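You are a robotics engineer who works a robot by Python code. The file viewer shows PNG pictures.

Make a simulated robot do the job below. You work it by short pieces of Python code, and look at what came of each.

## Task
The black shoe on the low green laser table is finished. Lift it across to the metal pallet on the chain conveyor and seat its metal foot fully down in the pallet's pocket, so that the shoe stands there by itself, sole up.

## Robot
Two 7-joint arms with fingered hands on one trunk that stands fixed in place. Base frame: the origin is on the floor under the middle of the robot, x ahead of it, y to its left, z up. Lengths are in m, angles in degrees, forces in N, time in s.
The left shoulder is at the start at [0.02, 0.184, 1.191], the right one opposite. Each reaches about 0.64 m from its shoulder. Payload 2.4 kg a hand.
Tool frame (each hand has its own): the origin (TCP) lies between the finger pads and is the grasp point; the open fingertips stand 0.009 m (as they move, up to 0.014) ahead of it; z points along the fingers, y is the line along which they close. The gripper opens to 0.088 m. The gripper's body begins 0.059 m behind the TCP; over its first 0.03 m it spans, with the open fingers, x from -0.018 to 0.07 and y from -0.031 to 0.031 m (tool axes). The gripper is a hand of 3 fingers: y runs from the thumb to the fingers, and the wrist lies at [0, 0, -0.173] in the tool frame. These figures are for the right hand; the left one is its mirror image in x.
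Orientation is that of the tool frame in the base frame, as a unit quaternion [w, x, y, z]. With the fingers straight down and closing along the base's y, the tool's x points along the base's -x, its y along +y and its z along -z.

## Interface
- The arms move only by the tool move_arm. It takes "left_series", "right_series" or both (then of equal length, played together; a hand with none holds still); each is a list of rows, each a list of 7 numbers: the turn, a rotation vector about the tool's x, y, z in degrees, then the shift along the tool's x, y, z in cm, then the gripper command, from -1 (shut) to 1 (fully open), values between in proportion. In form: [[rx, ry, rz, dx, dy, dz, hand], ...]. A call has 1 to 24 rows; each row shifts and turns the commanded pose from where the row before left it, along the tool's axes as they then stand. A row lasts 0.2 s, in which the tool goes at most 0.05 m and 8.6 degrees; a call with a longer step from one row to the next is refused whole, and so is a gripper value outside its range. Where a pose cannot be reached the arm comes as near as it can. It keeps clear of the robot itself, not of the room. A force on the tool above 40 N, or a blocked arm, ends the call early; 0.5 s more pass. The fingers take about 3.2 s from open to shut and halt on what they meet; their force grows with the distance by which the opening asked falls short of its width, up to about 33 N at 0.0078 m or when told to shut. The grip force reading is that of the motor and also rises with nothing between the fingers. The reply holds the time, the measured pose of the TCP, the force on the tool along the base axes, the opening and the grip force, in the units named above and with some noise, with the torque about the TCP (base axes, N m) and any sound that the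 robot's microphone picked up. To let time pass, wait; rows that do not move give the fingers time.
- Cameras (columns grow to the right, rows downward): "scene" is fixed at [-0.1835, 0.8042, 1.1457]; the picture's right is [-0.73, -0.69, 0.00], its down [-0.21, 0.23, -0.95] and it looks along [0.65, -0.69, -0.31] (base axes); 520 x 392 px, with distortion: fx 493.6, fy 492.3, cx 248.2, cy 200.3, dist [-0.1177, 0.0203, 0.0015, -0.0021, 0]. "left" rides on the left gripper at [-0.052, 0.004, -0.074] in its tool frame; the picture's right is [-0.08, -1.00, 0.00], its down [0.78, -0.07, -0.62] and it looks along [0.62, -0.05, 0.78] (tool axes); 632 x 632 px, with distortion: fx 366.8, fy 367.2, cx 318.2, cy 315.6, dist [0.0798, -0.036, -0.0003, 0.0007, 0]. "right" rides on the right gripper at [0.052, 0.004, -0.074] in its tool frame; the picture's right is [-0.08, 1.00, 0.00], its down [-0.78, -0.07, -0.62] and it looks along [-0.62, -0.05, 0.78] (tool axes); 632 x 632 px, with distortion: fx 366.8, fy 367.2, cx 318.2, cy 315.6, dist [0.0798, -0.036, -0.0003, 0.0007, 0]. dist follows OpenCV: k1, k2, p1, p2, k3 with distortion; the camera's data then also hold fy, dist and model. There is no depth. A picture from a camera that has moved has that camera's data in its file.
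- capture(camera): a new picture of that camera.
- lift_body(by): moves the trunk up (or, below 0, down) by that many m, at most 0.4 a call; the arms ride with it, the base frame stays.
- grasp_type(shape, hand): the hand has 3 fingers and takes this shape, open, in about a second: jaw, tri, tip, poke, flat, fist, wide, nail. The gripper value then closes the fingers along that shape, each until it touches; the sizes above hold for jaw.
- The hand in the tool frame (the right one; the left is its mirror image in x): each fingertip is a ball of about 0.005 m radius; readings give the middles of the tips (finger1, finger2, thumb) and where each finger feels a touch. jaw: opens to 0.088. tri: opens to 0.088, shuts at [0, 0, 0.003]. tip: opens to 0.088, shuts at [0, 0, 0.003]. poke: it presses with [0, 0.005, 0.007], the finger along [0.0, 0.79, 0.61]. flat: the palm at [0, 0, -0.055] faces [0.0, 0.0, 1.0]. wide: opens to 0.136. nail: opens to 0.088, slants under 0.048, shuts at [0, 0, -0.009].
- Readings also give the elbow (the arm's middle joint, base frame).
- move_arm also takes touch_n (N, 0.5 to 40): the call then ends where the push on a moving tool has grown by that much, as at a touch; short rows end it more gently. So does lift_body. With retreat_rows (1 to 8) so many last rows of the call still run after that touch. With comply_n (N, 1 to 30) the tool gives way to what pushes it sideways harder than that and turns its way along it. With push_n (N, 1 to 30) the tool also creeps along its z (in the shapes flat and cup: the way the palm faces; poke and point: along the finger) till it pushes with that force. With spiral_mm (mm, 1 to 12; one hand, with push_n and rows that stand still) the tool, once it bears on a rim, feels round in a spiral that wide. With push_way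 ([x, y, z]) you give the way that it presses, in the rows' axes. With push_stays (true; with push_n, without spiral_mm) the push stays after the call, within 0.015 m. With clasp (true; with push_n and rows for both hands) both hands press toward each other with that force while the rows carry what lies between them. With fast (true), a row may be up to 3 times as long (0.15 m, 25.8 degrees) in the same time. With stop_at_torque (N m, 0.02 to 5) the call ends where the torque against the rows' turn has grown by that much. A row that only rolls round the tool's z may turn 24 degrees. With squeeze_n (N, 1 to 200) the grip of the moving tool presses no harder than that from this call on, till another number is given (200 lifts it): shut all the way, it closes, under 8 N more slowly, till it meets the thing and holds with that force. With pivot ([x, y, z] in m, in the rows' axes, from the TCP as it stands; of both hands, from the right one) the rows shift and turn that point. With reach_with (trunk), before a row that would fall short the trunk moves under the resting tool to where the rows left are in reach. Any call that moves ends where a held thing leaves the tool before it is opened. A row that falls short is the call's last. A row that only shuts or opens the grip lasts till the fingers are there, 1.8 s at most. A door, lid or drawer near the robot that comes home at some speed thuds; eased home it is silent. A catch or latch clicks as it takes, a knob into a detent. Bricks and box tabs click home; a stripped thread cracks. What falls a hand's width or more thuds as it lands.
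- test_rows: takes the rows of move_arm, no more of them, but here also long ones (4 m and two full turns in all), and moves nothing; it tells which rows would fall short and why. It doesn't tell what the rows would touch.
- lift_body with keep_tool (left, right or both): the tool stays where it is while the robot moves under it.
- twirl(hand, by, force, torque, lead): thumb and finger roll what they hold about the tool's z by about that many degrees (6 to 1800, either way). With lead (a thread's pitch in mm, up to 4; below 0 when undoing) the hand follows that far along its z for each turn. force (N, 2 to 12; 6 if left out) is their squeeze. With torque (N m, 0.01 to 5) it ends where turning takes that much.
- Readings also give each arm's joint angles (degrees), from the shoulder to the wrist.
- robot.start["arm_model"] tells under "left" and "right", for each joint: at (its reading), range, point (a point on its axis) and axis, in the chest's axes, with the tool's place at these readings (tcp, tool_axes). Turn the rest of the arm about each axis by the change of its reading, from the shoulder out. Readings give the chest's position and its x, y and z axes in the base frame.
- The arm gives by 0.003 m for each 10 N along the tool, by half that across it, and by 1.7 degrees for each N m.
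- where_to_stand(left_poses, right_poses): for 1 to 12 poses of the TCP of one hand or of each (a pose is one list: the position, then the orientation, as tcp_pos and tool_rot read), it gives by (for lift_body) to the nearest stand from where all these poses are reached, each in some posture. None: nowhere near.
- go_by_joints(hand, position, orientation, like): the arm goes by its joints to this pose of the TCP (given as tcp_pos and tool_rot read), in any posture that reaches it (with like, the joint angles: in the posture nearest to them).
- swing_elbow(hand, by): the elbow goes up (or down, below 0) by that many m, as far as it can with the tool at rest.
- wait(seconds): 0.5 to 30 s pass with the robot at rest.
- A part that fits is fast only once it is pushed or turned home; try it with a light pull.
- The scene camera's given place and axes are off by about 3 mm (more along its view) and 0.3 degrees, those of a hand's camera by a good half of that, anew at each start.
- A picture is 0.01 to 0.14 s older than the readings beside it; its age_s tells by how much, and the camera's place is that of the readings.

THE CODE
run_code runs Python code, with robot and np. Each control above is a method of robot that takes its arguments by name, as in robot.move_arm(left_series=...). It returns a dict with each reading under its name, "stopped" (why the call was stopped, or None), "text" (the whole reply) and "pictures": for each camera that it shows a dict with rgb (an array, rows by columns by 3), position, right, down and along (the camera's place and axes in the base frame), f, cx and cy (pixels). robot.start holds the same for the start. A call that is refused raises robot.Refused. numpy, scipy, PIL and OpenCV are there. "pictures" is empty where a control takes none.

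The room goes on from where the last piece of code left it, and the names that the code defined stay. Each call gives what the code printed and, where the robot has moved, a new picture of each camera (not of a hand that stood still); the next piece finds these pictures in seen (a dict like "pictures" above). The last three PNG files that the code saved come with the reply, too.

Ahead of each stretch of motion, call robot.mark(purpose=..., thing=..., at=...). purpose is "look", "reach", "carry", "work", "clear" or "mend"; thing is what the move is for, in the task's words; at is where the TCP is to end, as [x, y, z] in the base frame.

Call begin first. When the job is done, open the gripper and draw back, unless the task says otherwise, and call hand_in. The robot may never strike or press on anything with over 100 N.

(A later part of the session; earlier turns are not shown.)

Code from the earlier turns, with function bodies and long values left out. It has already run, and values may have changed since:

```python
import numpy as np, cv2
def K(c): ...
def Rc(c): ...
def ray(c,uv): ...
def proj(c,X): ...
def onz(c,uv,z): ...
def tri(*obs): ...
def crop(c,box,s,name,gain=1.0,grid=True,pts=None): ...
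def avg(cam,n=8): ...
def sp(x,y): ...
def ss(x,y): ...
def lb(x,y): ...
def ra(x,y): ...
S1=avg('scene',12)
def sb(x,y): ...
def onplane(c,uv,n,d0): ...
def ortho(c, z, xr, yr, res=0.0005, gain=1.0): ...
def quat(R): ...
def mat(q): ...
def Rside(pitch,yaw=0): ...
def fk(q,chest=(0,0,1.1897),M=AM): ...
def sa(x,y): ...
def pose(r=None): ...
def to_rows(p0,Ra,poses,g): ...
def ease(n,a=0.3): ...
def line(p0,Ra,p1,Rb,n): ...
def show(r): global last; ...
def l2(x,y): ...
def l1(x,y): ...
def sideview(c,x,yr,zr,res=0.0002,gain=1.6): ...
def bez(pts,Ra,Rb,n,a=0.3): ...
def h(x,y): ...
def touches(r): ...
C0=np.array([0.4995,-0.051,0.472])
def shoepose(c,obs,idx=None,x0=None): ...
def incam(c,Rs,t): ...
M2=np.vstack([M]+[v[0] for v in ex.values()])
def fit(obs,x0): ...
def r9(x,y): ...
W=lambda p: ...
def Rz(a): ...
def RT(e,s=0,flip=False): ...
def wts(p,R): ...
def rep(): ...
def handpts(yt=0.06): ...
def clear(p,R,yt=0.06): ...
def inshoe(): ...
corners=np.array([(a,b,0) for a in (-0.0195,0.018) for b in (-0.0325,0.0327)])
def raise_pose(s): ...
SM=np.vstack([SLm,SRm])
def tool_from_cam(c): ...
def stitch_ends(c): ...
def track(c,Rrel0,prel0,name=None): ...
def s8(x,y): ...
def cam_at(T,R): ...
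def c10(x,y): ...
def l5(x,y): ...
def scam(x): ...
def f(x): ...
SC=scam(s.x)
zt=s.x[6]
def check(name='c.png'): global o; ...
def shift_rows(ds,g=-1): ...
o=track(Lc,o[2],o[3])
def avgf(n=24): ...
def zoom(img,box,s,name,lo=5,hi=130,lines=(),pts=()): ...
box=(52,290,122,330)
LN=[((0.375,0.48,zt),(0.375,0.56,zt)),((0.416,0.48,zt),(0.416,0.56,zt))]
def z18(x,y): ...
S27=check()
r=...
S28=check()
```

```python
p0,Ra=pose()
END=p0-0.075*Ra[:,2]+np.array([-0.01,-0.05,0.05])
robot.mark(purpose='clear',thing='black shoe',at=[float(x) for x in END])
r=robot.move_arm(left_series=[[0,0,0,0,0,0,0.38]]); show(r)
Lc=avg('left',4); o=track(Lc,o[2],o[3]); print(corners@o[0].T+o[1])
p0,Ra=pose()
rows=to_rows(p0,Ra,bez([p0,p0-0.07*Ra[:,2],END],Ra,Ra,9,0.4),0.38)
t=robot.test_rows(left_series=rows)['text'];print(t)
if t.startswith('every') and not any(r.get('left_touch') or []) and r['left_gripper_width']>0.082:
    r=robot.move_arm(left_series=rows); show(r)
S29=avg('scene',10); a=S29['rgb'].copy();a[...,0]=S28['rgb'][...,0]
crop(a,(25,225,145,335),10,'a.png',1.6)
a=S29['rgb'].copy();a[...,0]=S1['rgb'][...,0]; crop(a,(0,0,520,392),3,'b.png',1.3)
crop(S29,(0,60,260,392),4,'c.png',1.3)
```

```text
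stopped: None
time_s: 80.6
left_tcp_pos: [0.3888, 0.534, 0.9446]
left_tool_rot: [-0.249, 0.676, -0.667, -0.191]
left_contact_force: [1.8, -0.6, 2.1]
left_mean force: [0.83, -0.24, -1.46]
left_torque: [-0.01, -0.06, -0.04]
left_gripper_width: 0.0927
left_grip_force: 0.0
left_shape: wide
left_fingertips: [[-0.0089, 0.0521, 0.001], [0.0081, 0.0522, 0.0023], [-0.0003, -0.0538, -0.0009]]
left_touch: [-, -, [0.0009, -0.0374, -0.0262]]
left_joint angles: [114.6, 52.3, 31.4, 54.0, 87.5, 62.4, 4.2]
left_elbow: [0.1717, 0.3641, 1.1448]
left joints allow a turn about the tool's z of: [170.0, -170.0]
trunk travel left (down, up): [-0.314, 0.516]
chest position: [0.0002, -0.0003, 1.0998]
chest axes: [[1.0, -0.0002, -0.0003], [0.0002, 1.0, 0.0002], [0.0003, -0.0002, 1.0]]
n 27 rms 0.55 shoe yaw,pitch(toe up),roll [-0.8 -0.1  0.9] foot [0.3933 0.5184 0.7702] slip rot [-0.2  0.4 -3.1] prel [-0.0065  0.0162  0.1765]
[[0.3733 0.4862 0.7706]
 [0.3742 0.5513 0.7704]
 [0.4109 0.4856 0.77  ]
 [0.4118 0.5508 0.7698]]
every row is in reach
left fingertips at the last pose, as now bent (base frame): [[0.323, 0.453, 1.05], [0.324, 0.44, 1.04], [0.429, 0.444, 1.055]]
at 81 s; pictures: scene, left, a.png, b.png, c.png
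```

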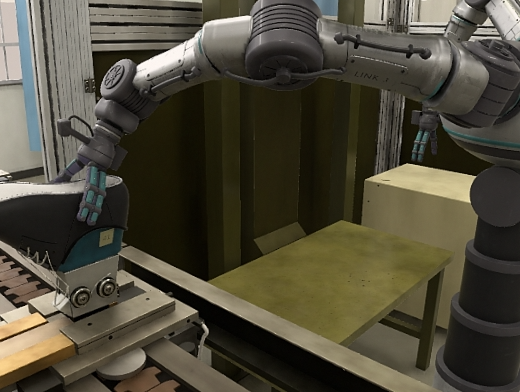

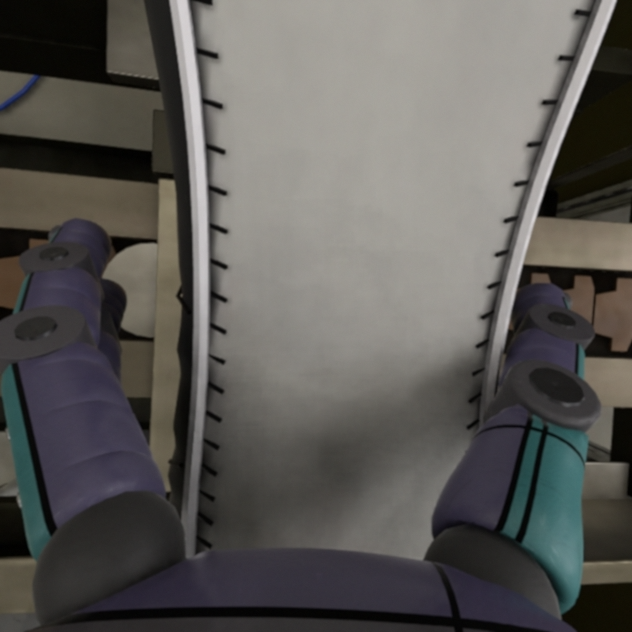

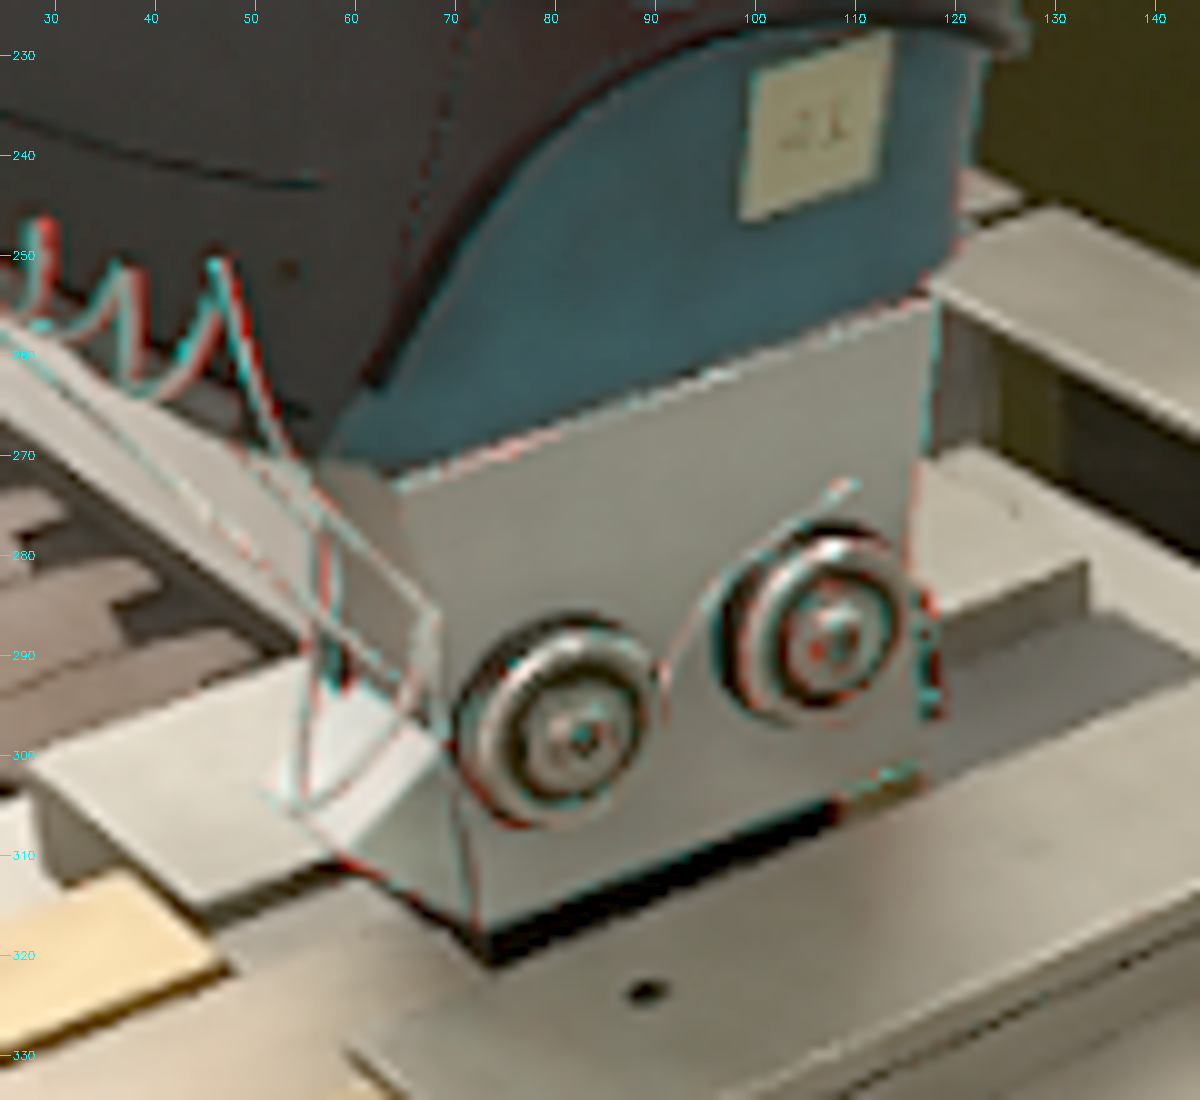

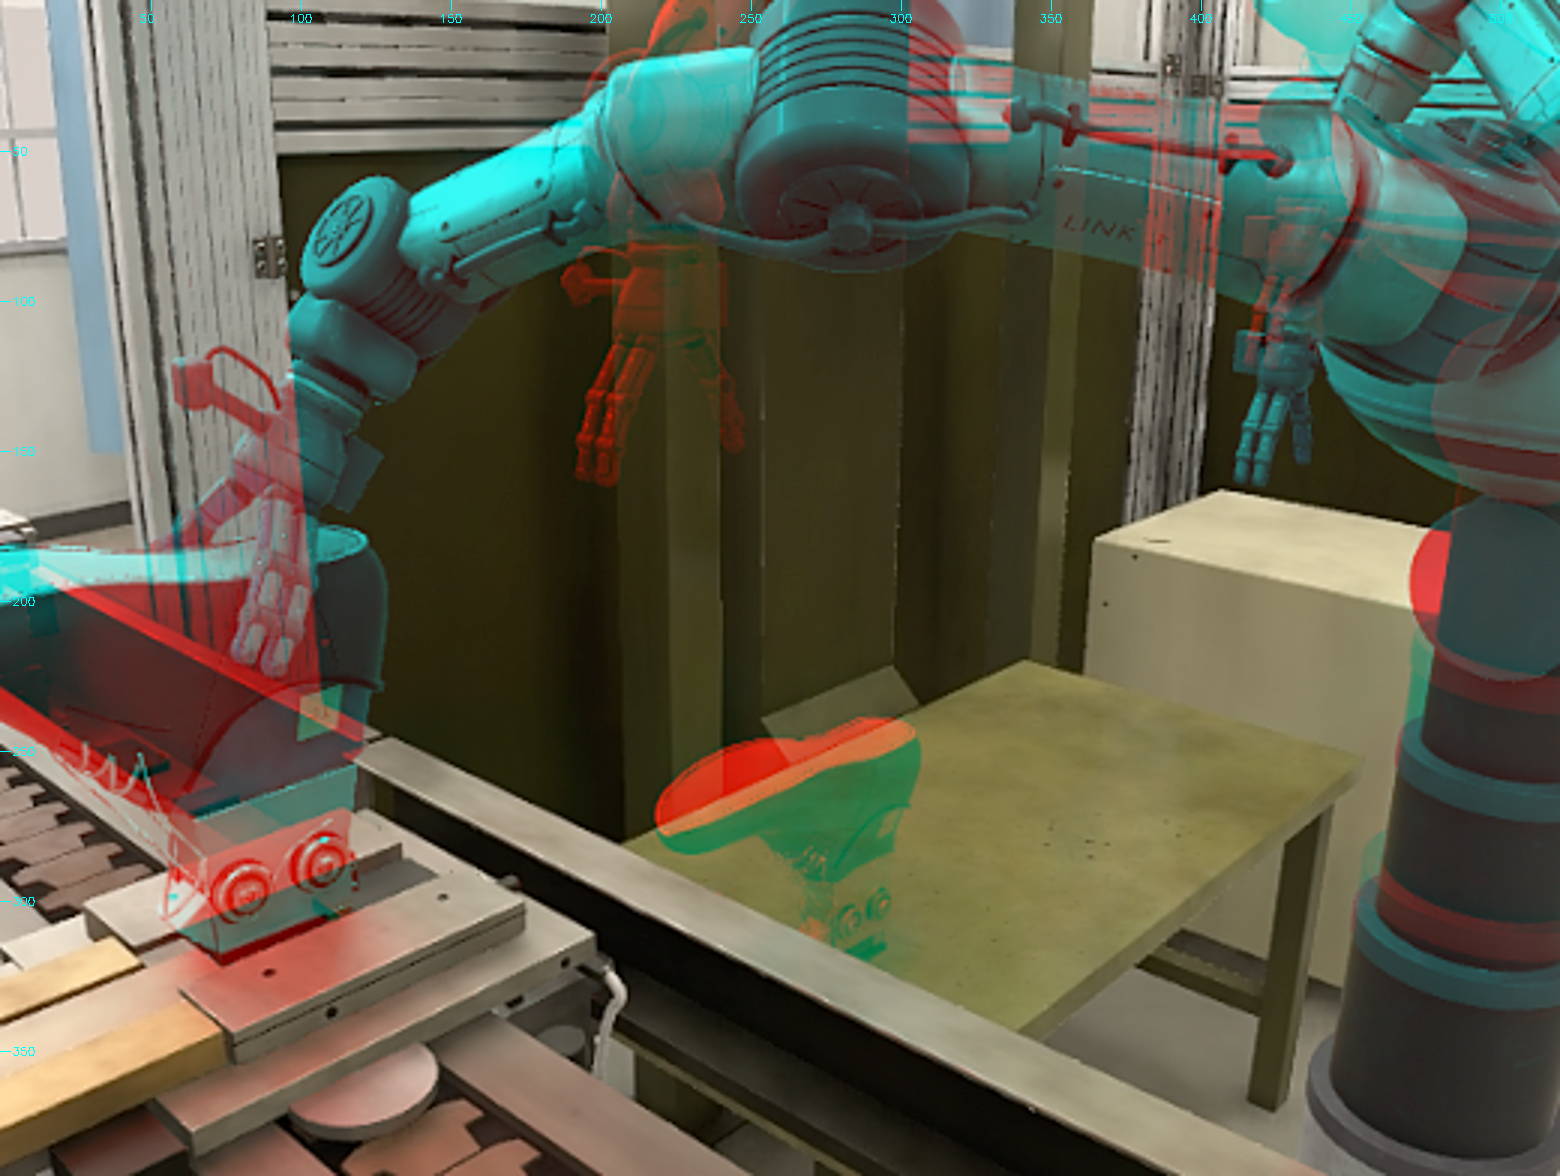

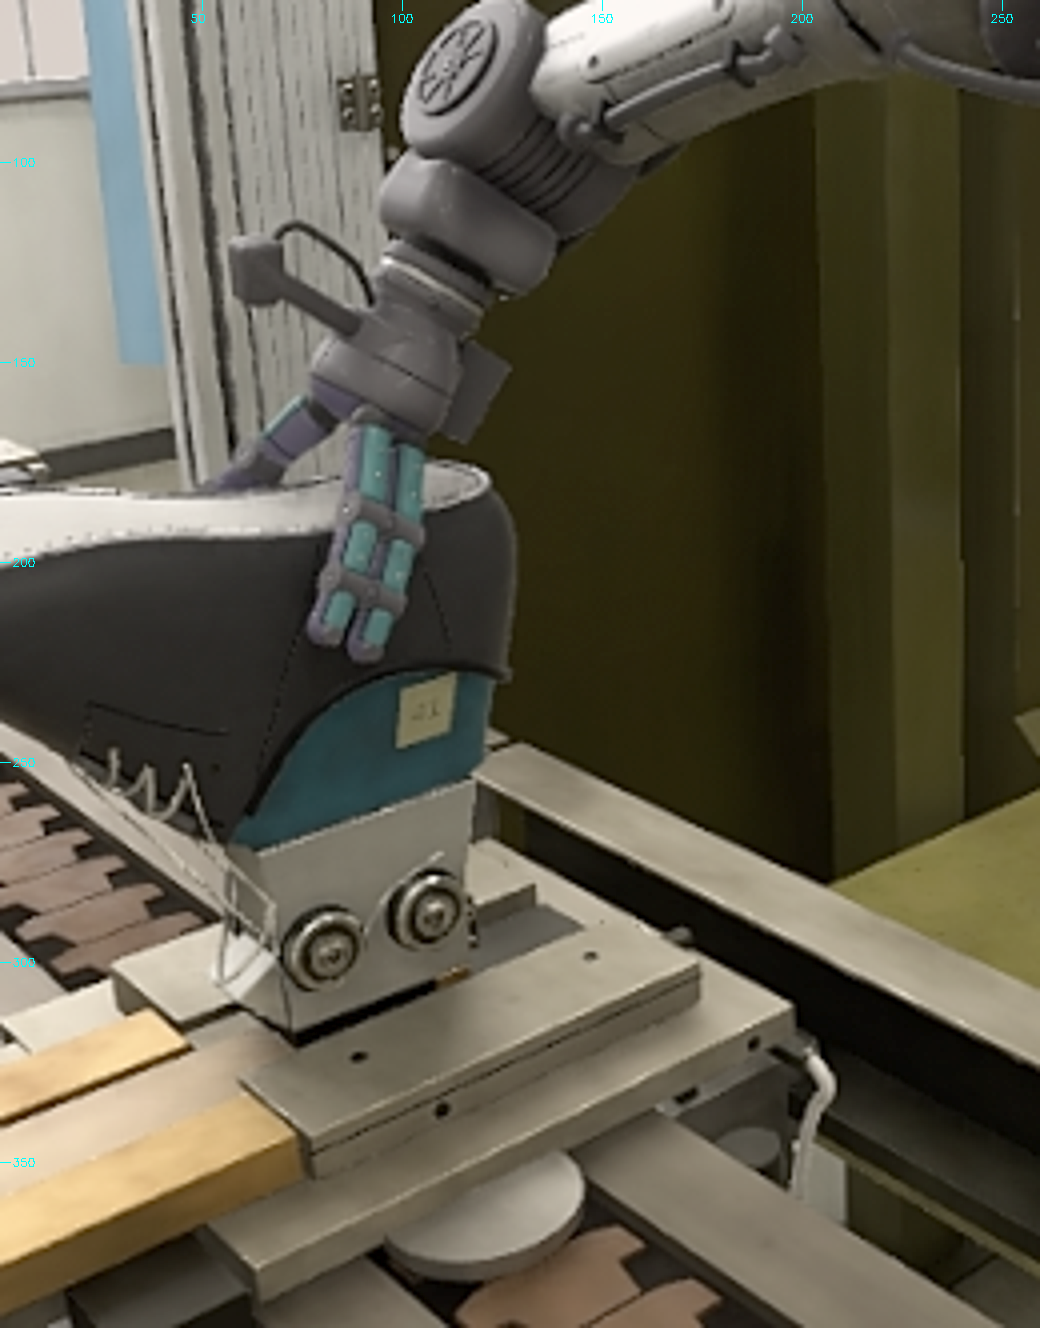

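```python
p0,Ra=pose()
END=p0-0.075*Ra[:,2]+np.array([0.004,-0.05,0.05])
robot.mark(purpose='clear',thing='black shoe',at=[float(x) for x in END])
rows=to_rows(p0,Ra,bez([p0,p0-0.07*Ra[:,2]-0.011*Ra[:,1],END],Ra,Ra,10,0.45),0.38)
t=robot.test_rows(left_series=rows)['text'];print(t)
if t.startswith('every'):
    r=robot.move_arm(left_series=rows); show(r)
L30=avg('left',4); S30=avg('scene',10); d=dict(SC); d['rgb']=S30['rgb']
Rf=Rz(-0.3); tf=np.array([0.3955,0.5166,0.7694])
crop(d,(25,225,145,335),10,'a.png',1.7,pts=proj(d,(M2[[0,1,4,5,6,7,9,10,11]]-C0)@Rf.T+tf))
crop(L30,(0,0,632,632),2,'b.png',1.3,pts=proj(L30,(SM-C0)@Rf.T+tf))
crop(S30,(0,0,520,392),3,'c.png',1.2)
```

```text
every row is in reach
left fingertips at the last pose, as now bent (base frame): [[0.336, 0.451, 1.049], [0.337, 0.438, 1.04], [0.442, 0.442, 1.055]]
stopped: None
time_s: 83.7
left_tcp_pos: [0.3884, 0.4452, 1.0505]
left_tool_rot: [-0.247, 0.676, -0.667, -0.191]
left_contact_force: [0.6, -0.2, 0.0]
left_torque: [0.01, 0.04, -0.04]
left_gripper_width: 0.0898
left_grip_force: 0.0
left_shape: wide
left_fingertips: [[-0.0089, 0.0521, 0.001], [0.0081, 0.0522, 0.0023], [-0.0008, -0.0523, 0.0014]]
left_joint angles: [136.5, 47.4, 31.5, 74.0, 87.6, 83.1, 14.0]
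left_elbow: [0.1542, 0.3502, 1.2083]
left joints allow a turn about the tool's z of: [180.0, -160.0]
trunk travel left (down, up): [-0.314, 0.516]
chest position: [0.0001, -0.0, 1.0998]
chest axes: [[1.0, 0.0, -0.0003], [0.0, 1.0, 0.0], [0.0003, 0.0, 1.0]]
at 84 s; pictures: scene, left, a.png, b.png, c.png
```

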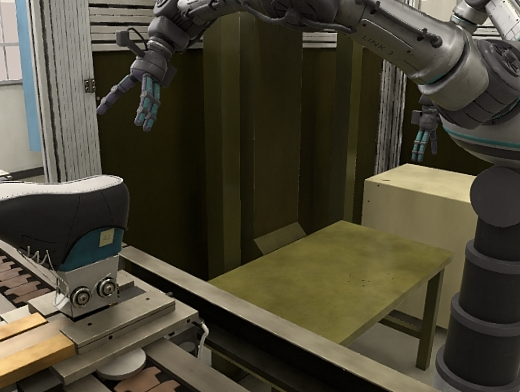

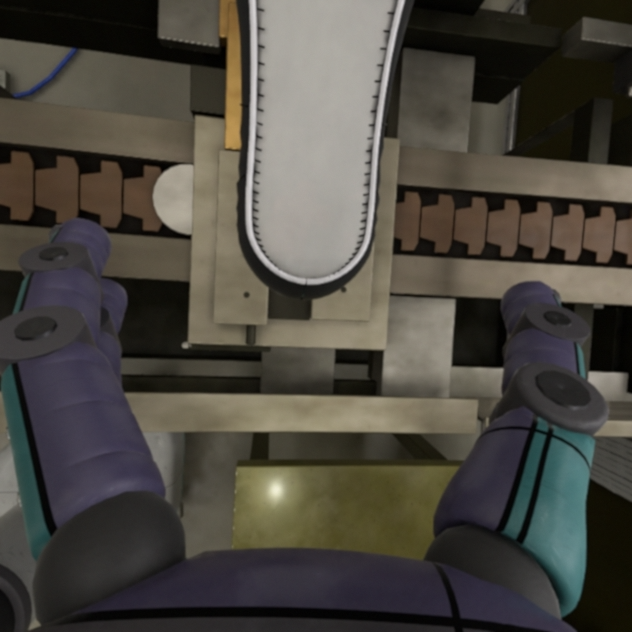

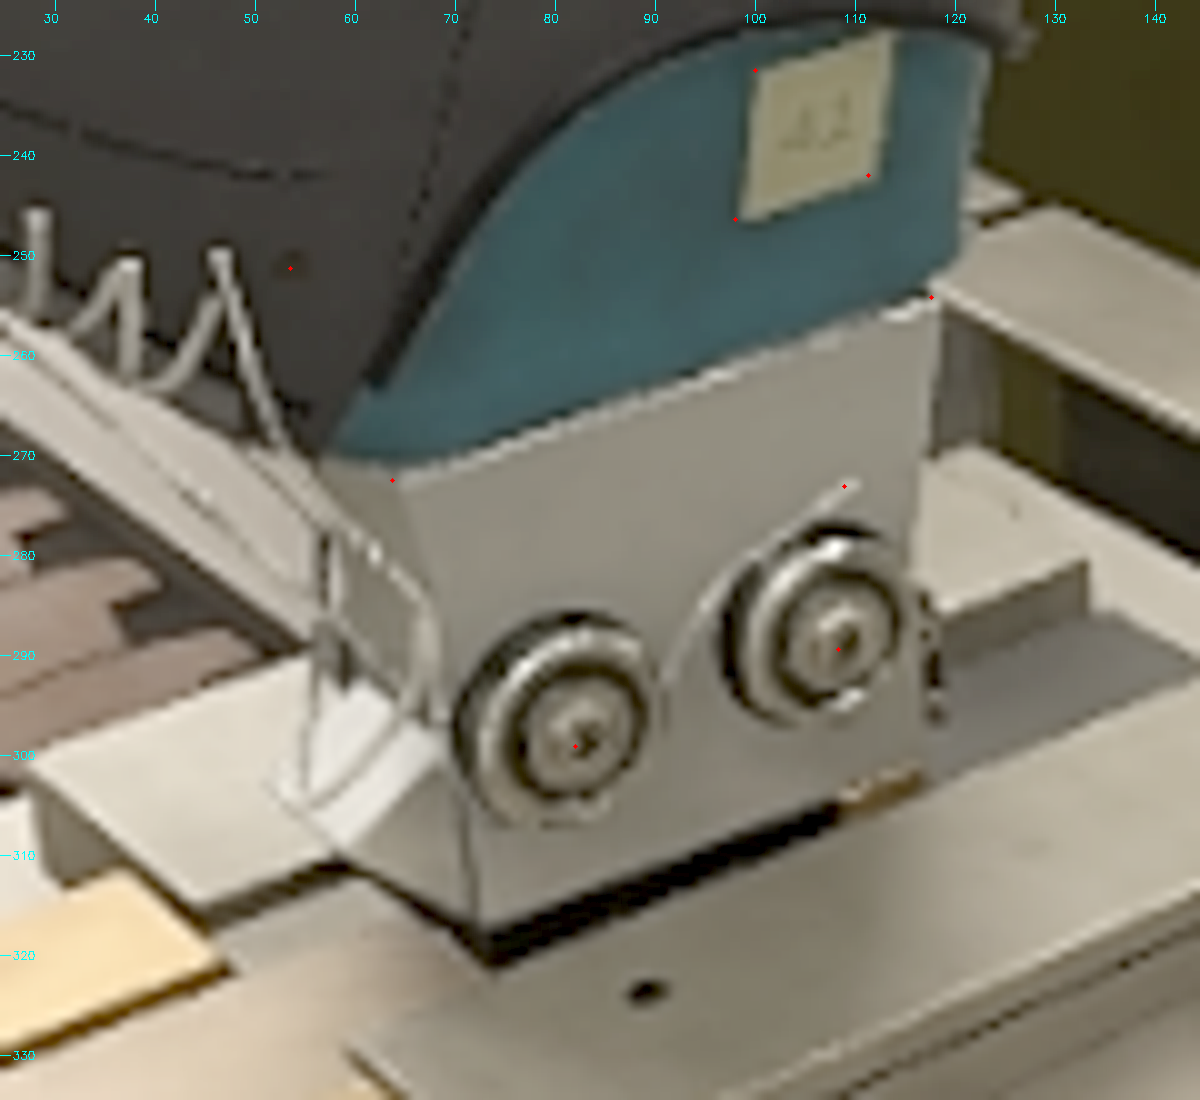

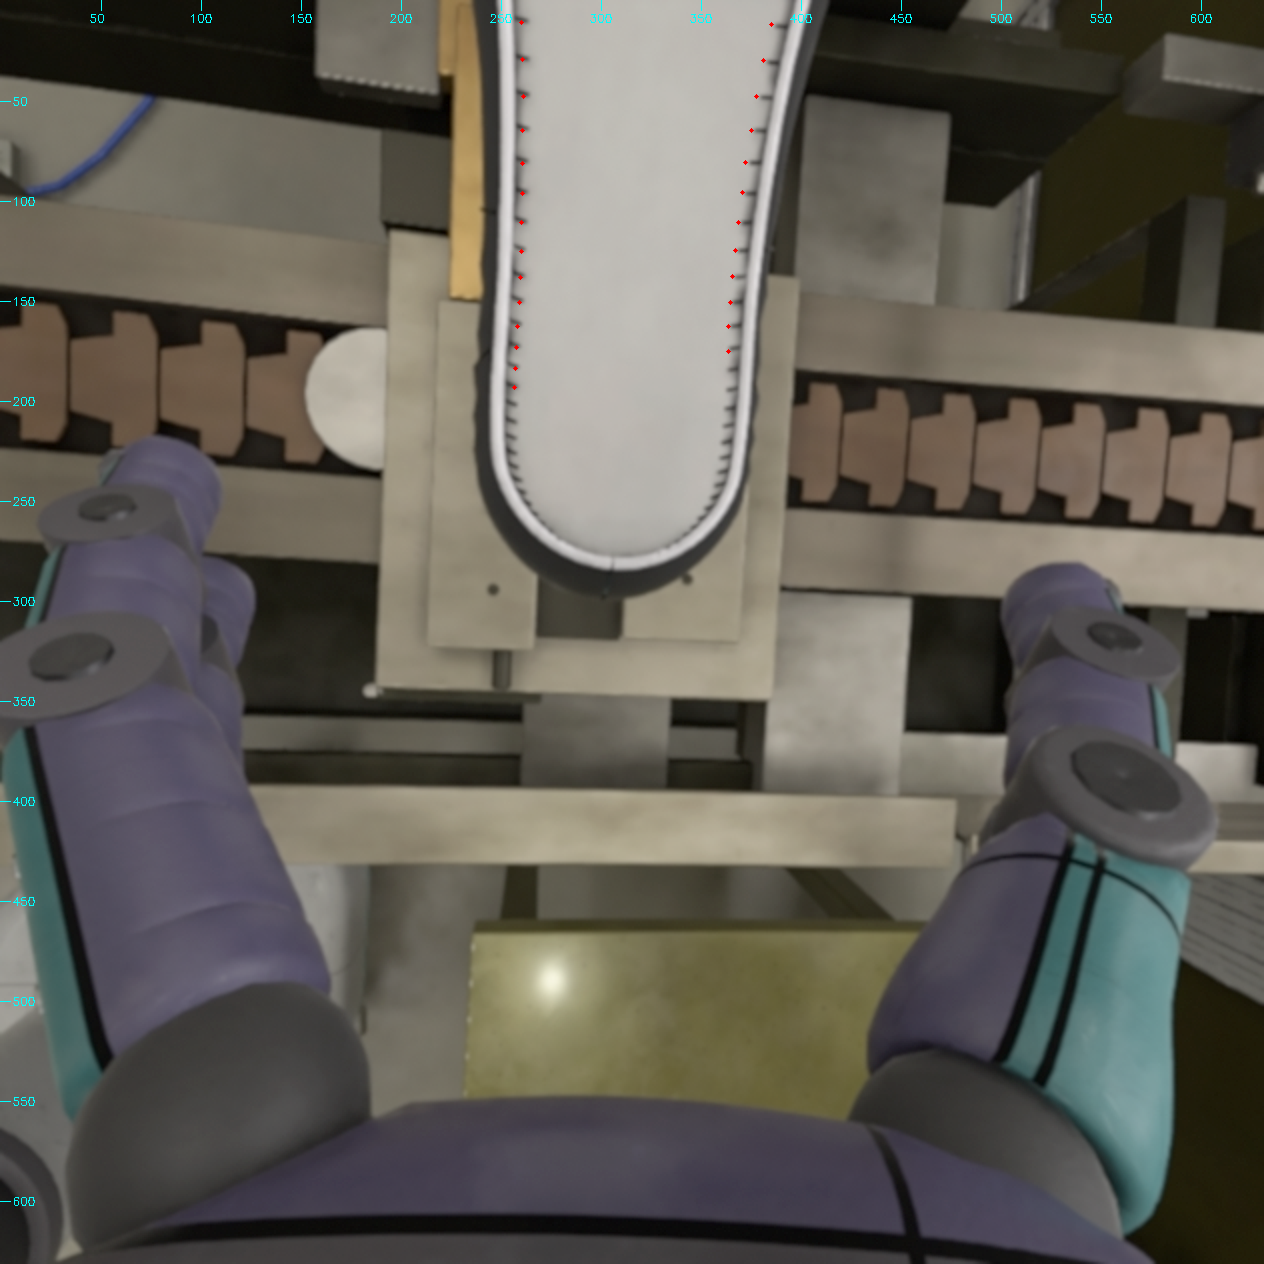

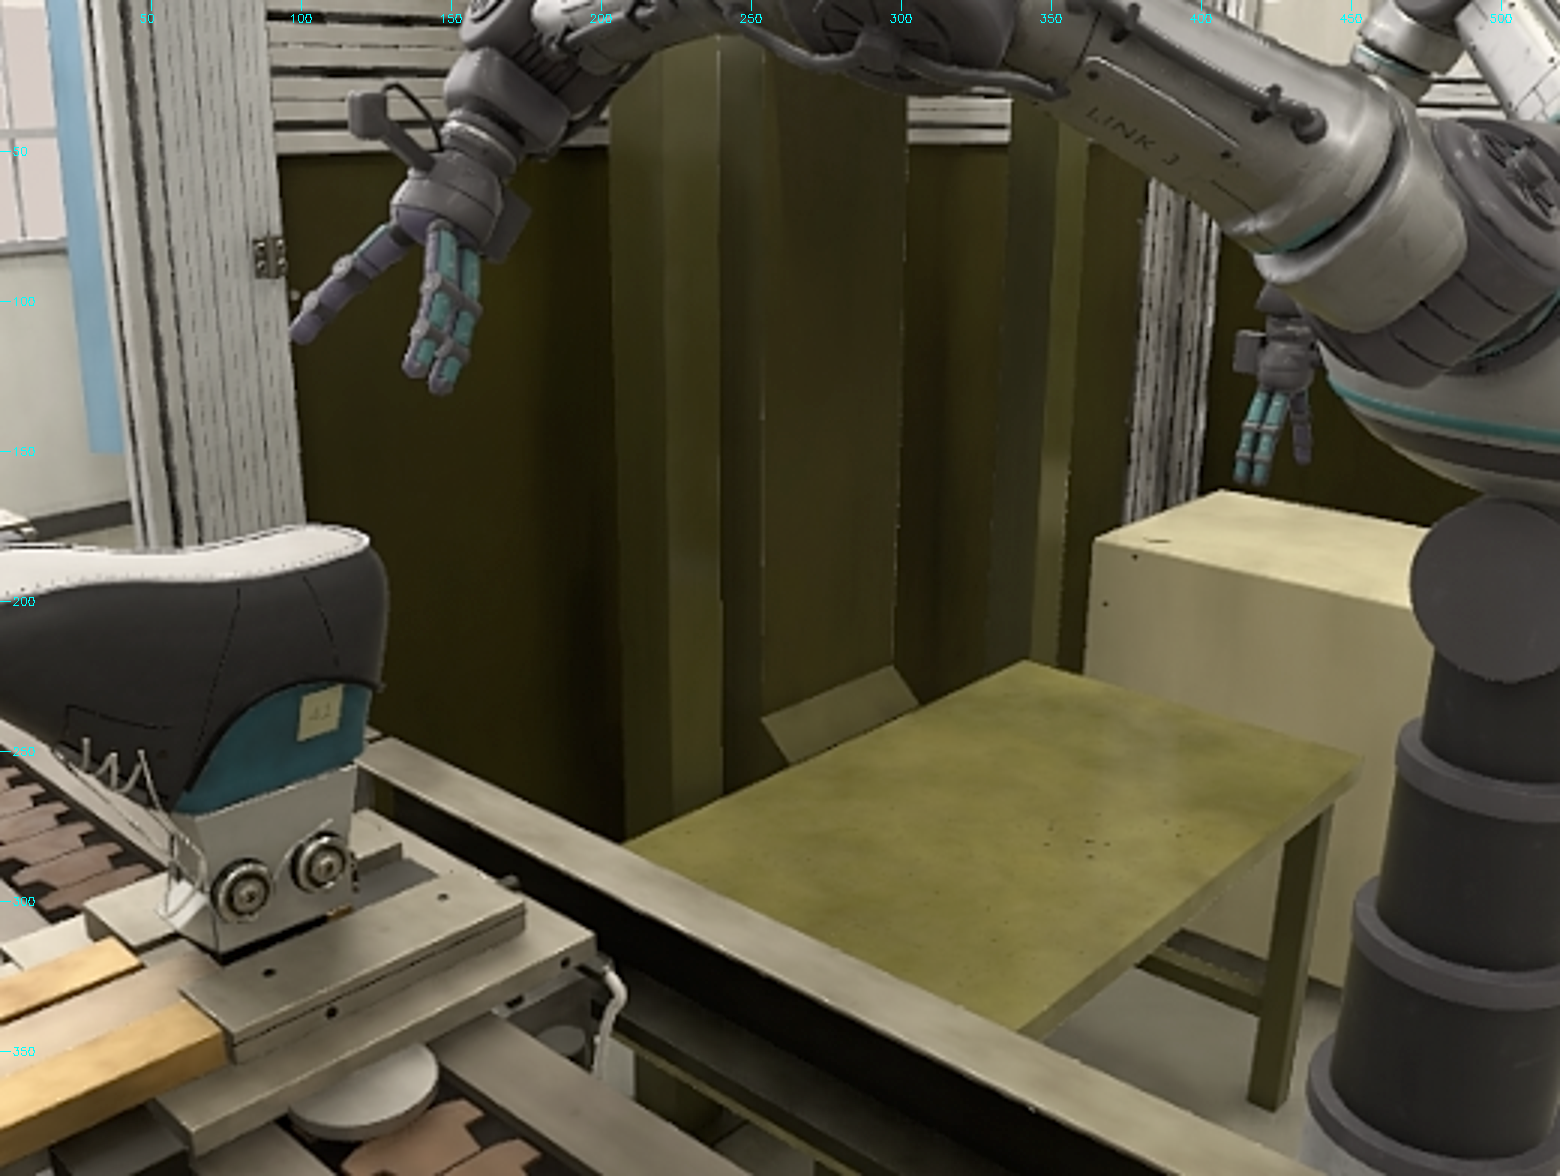

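Request:
hand_in()

```text
Handed in.
```

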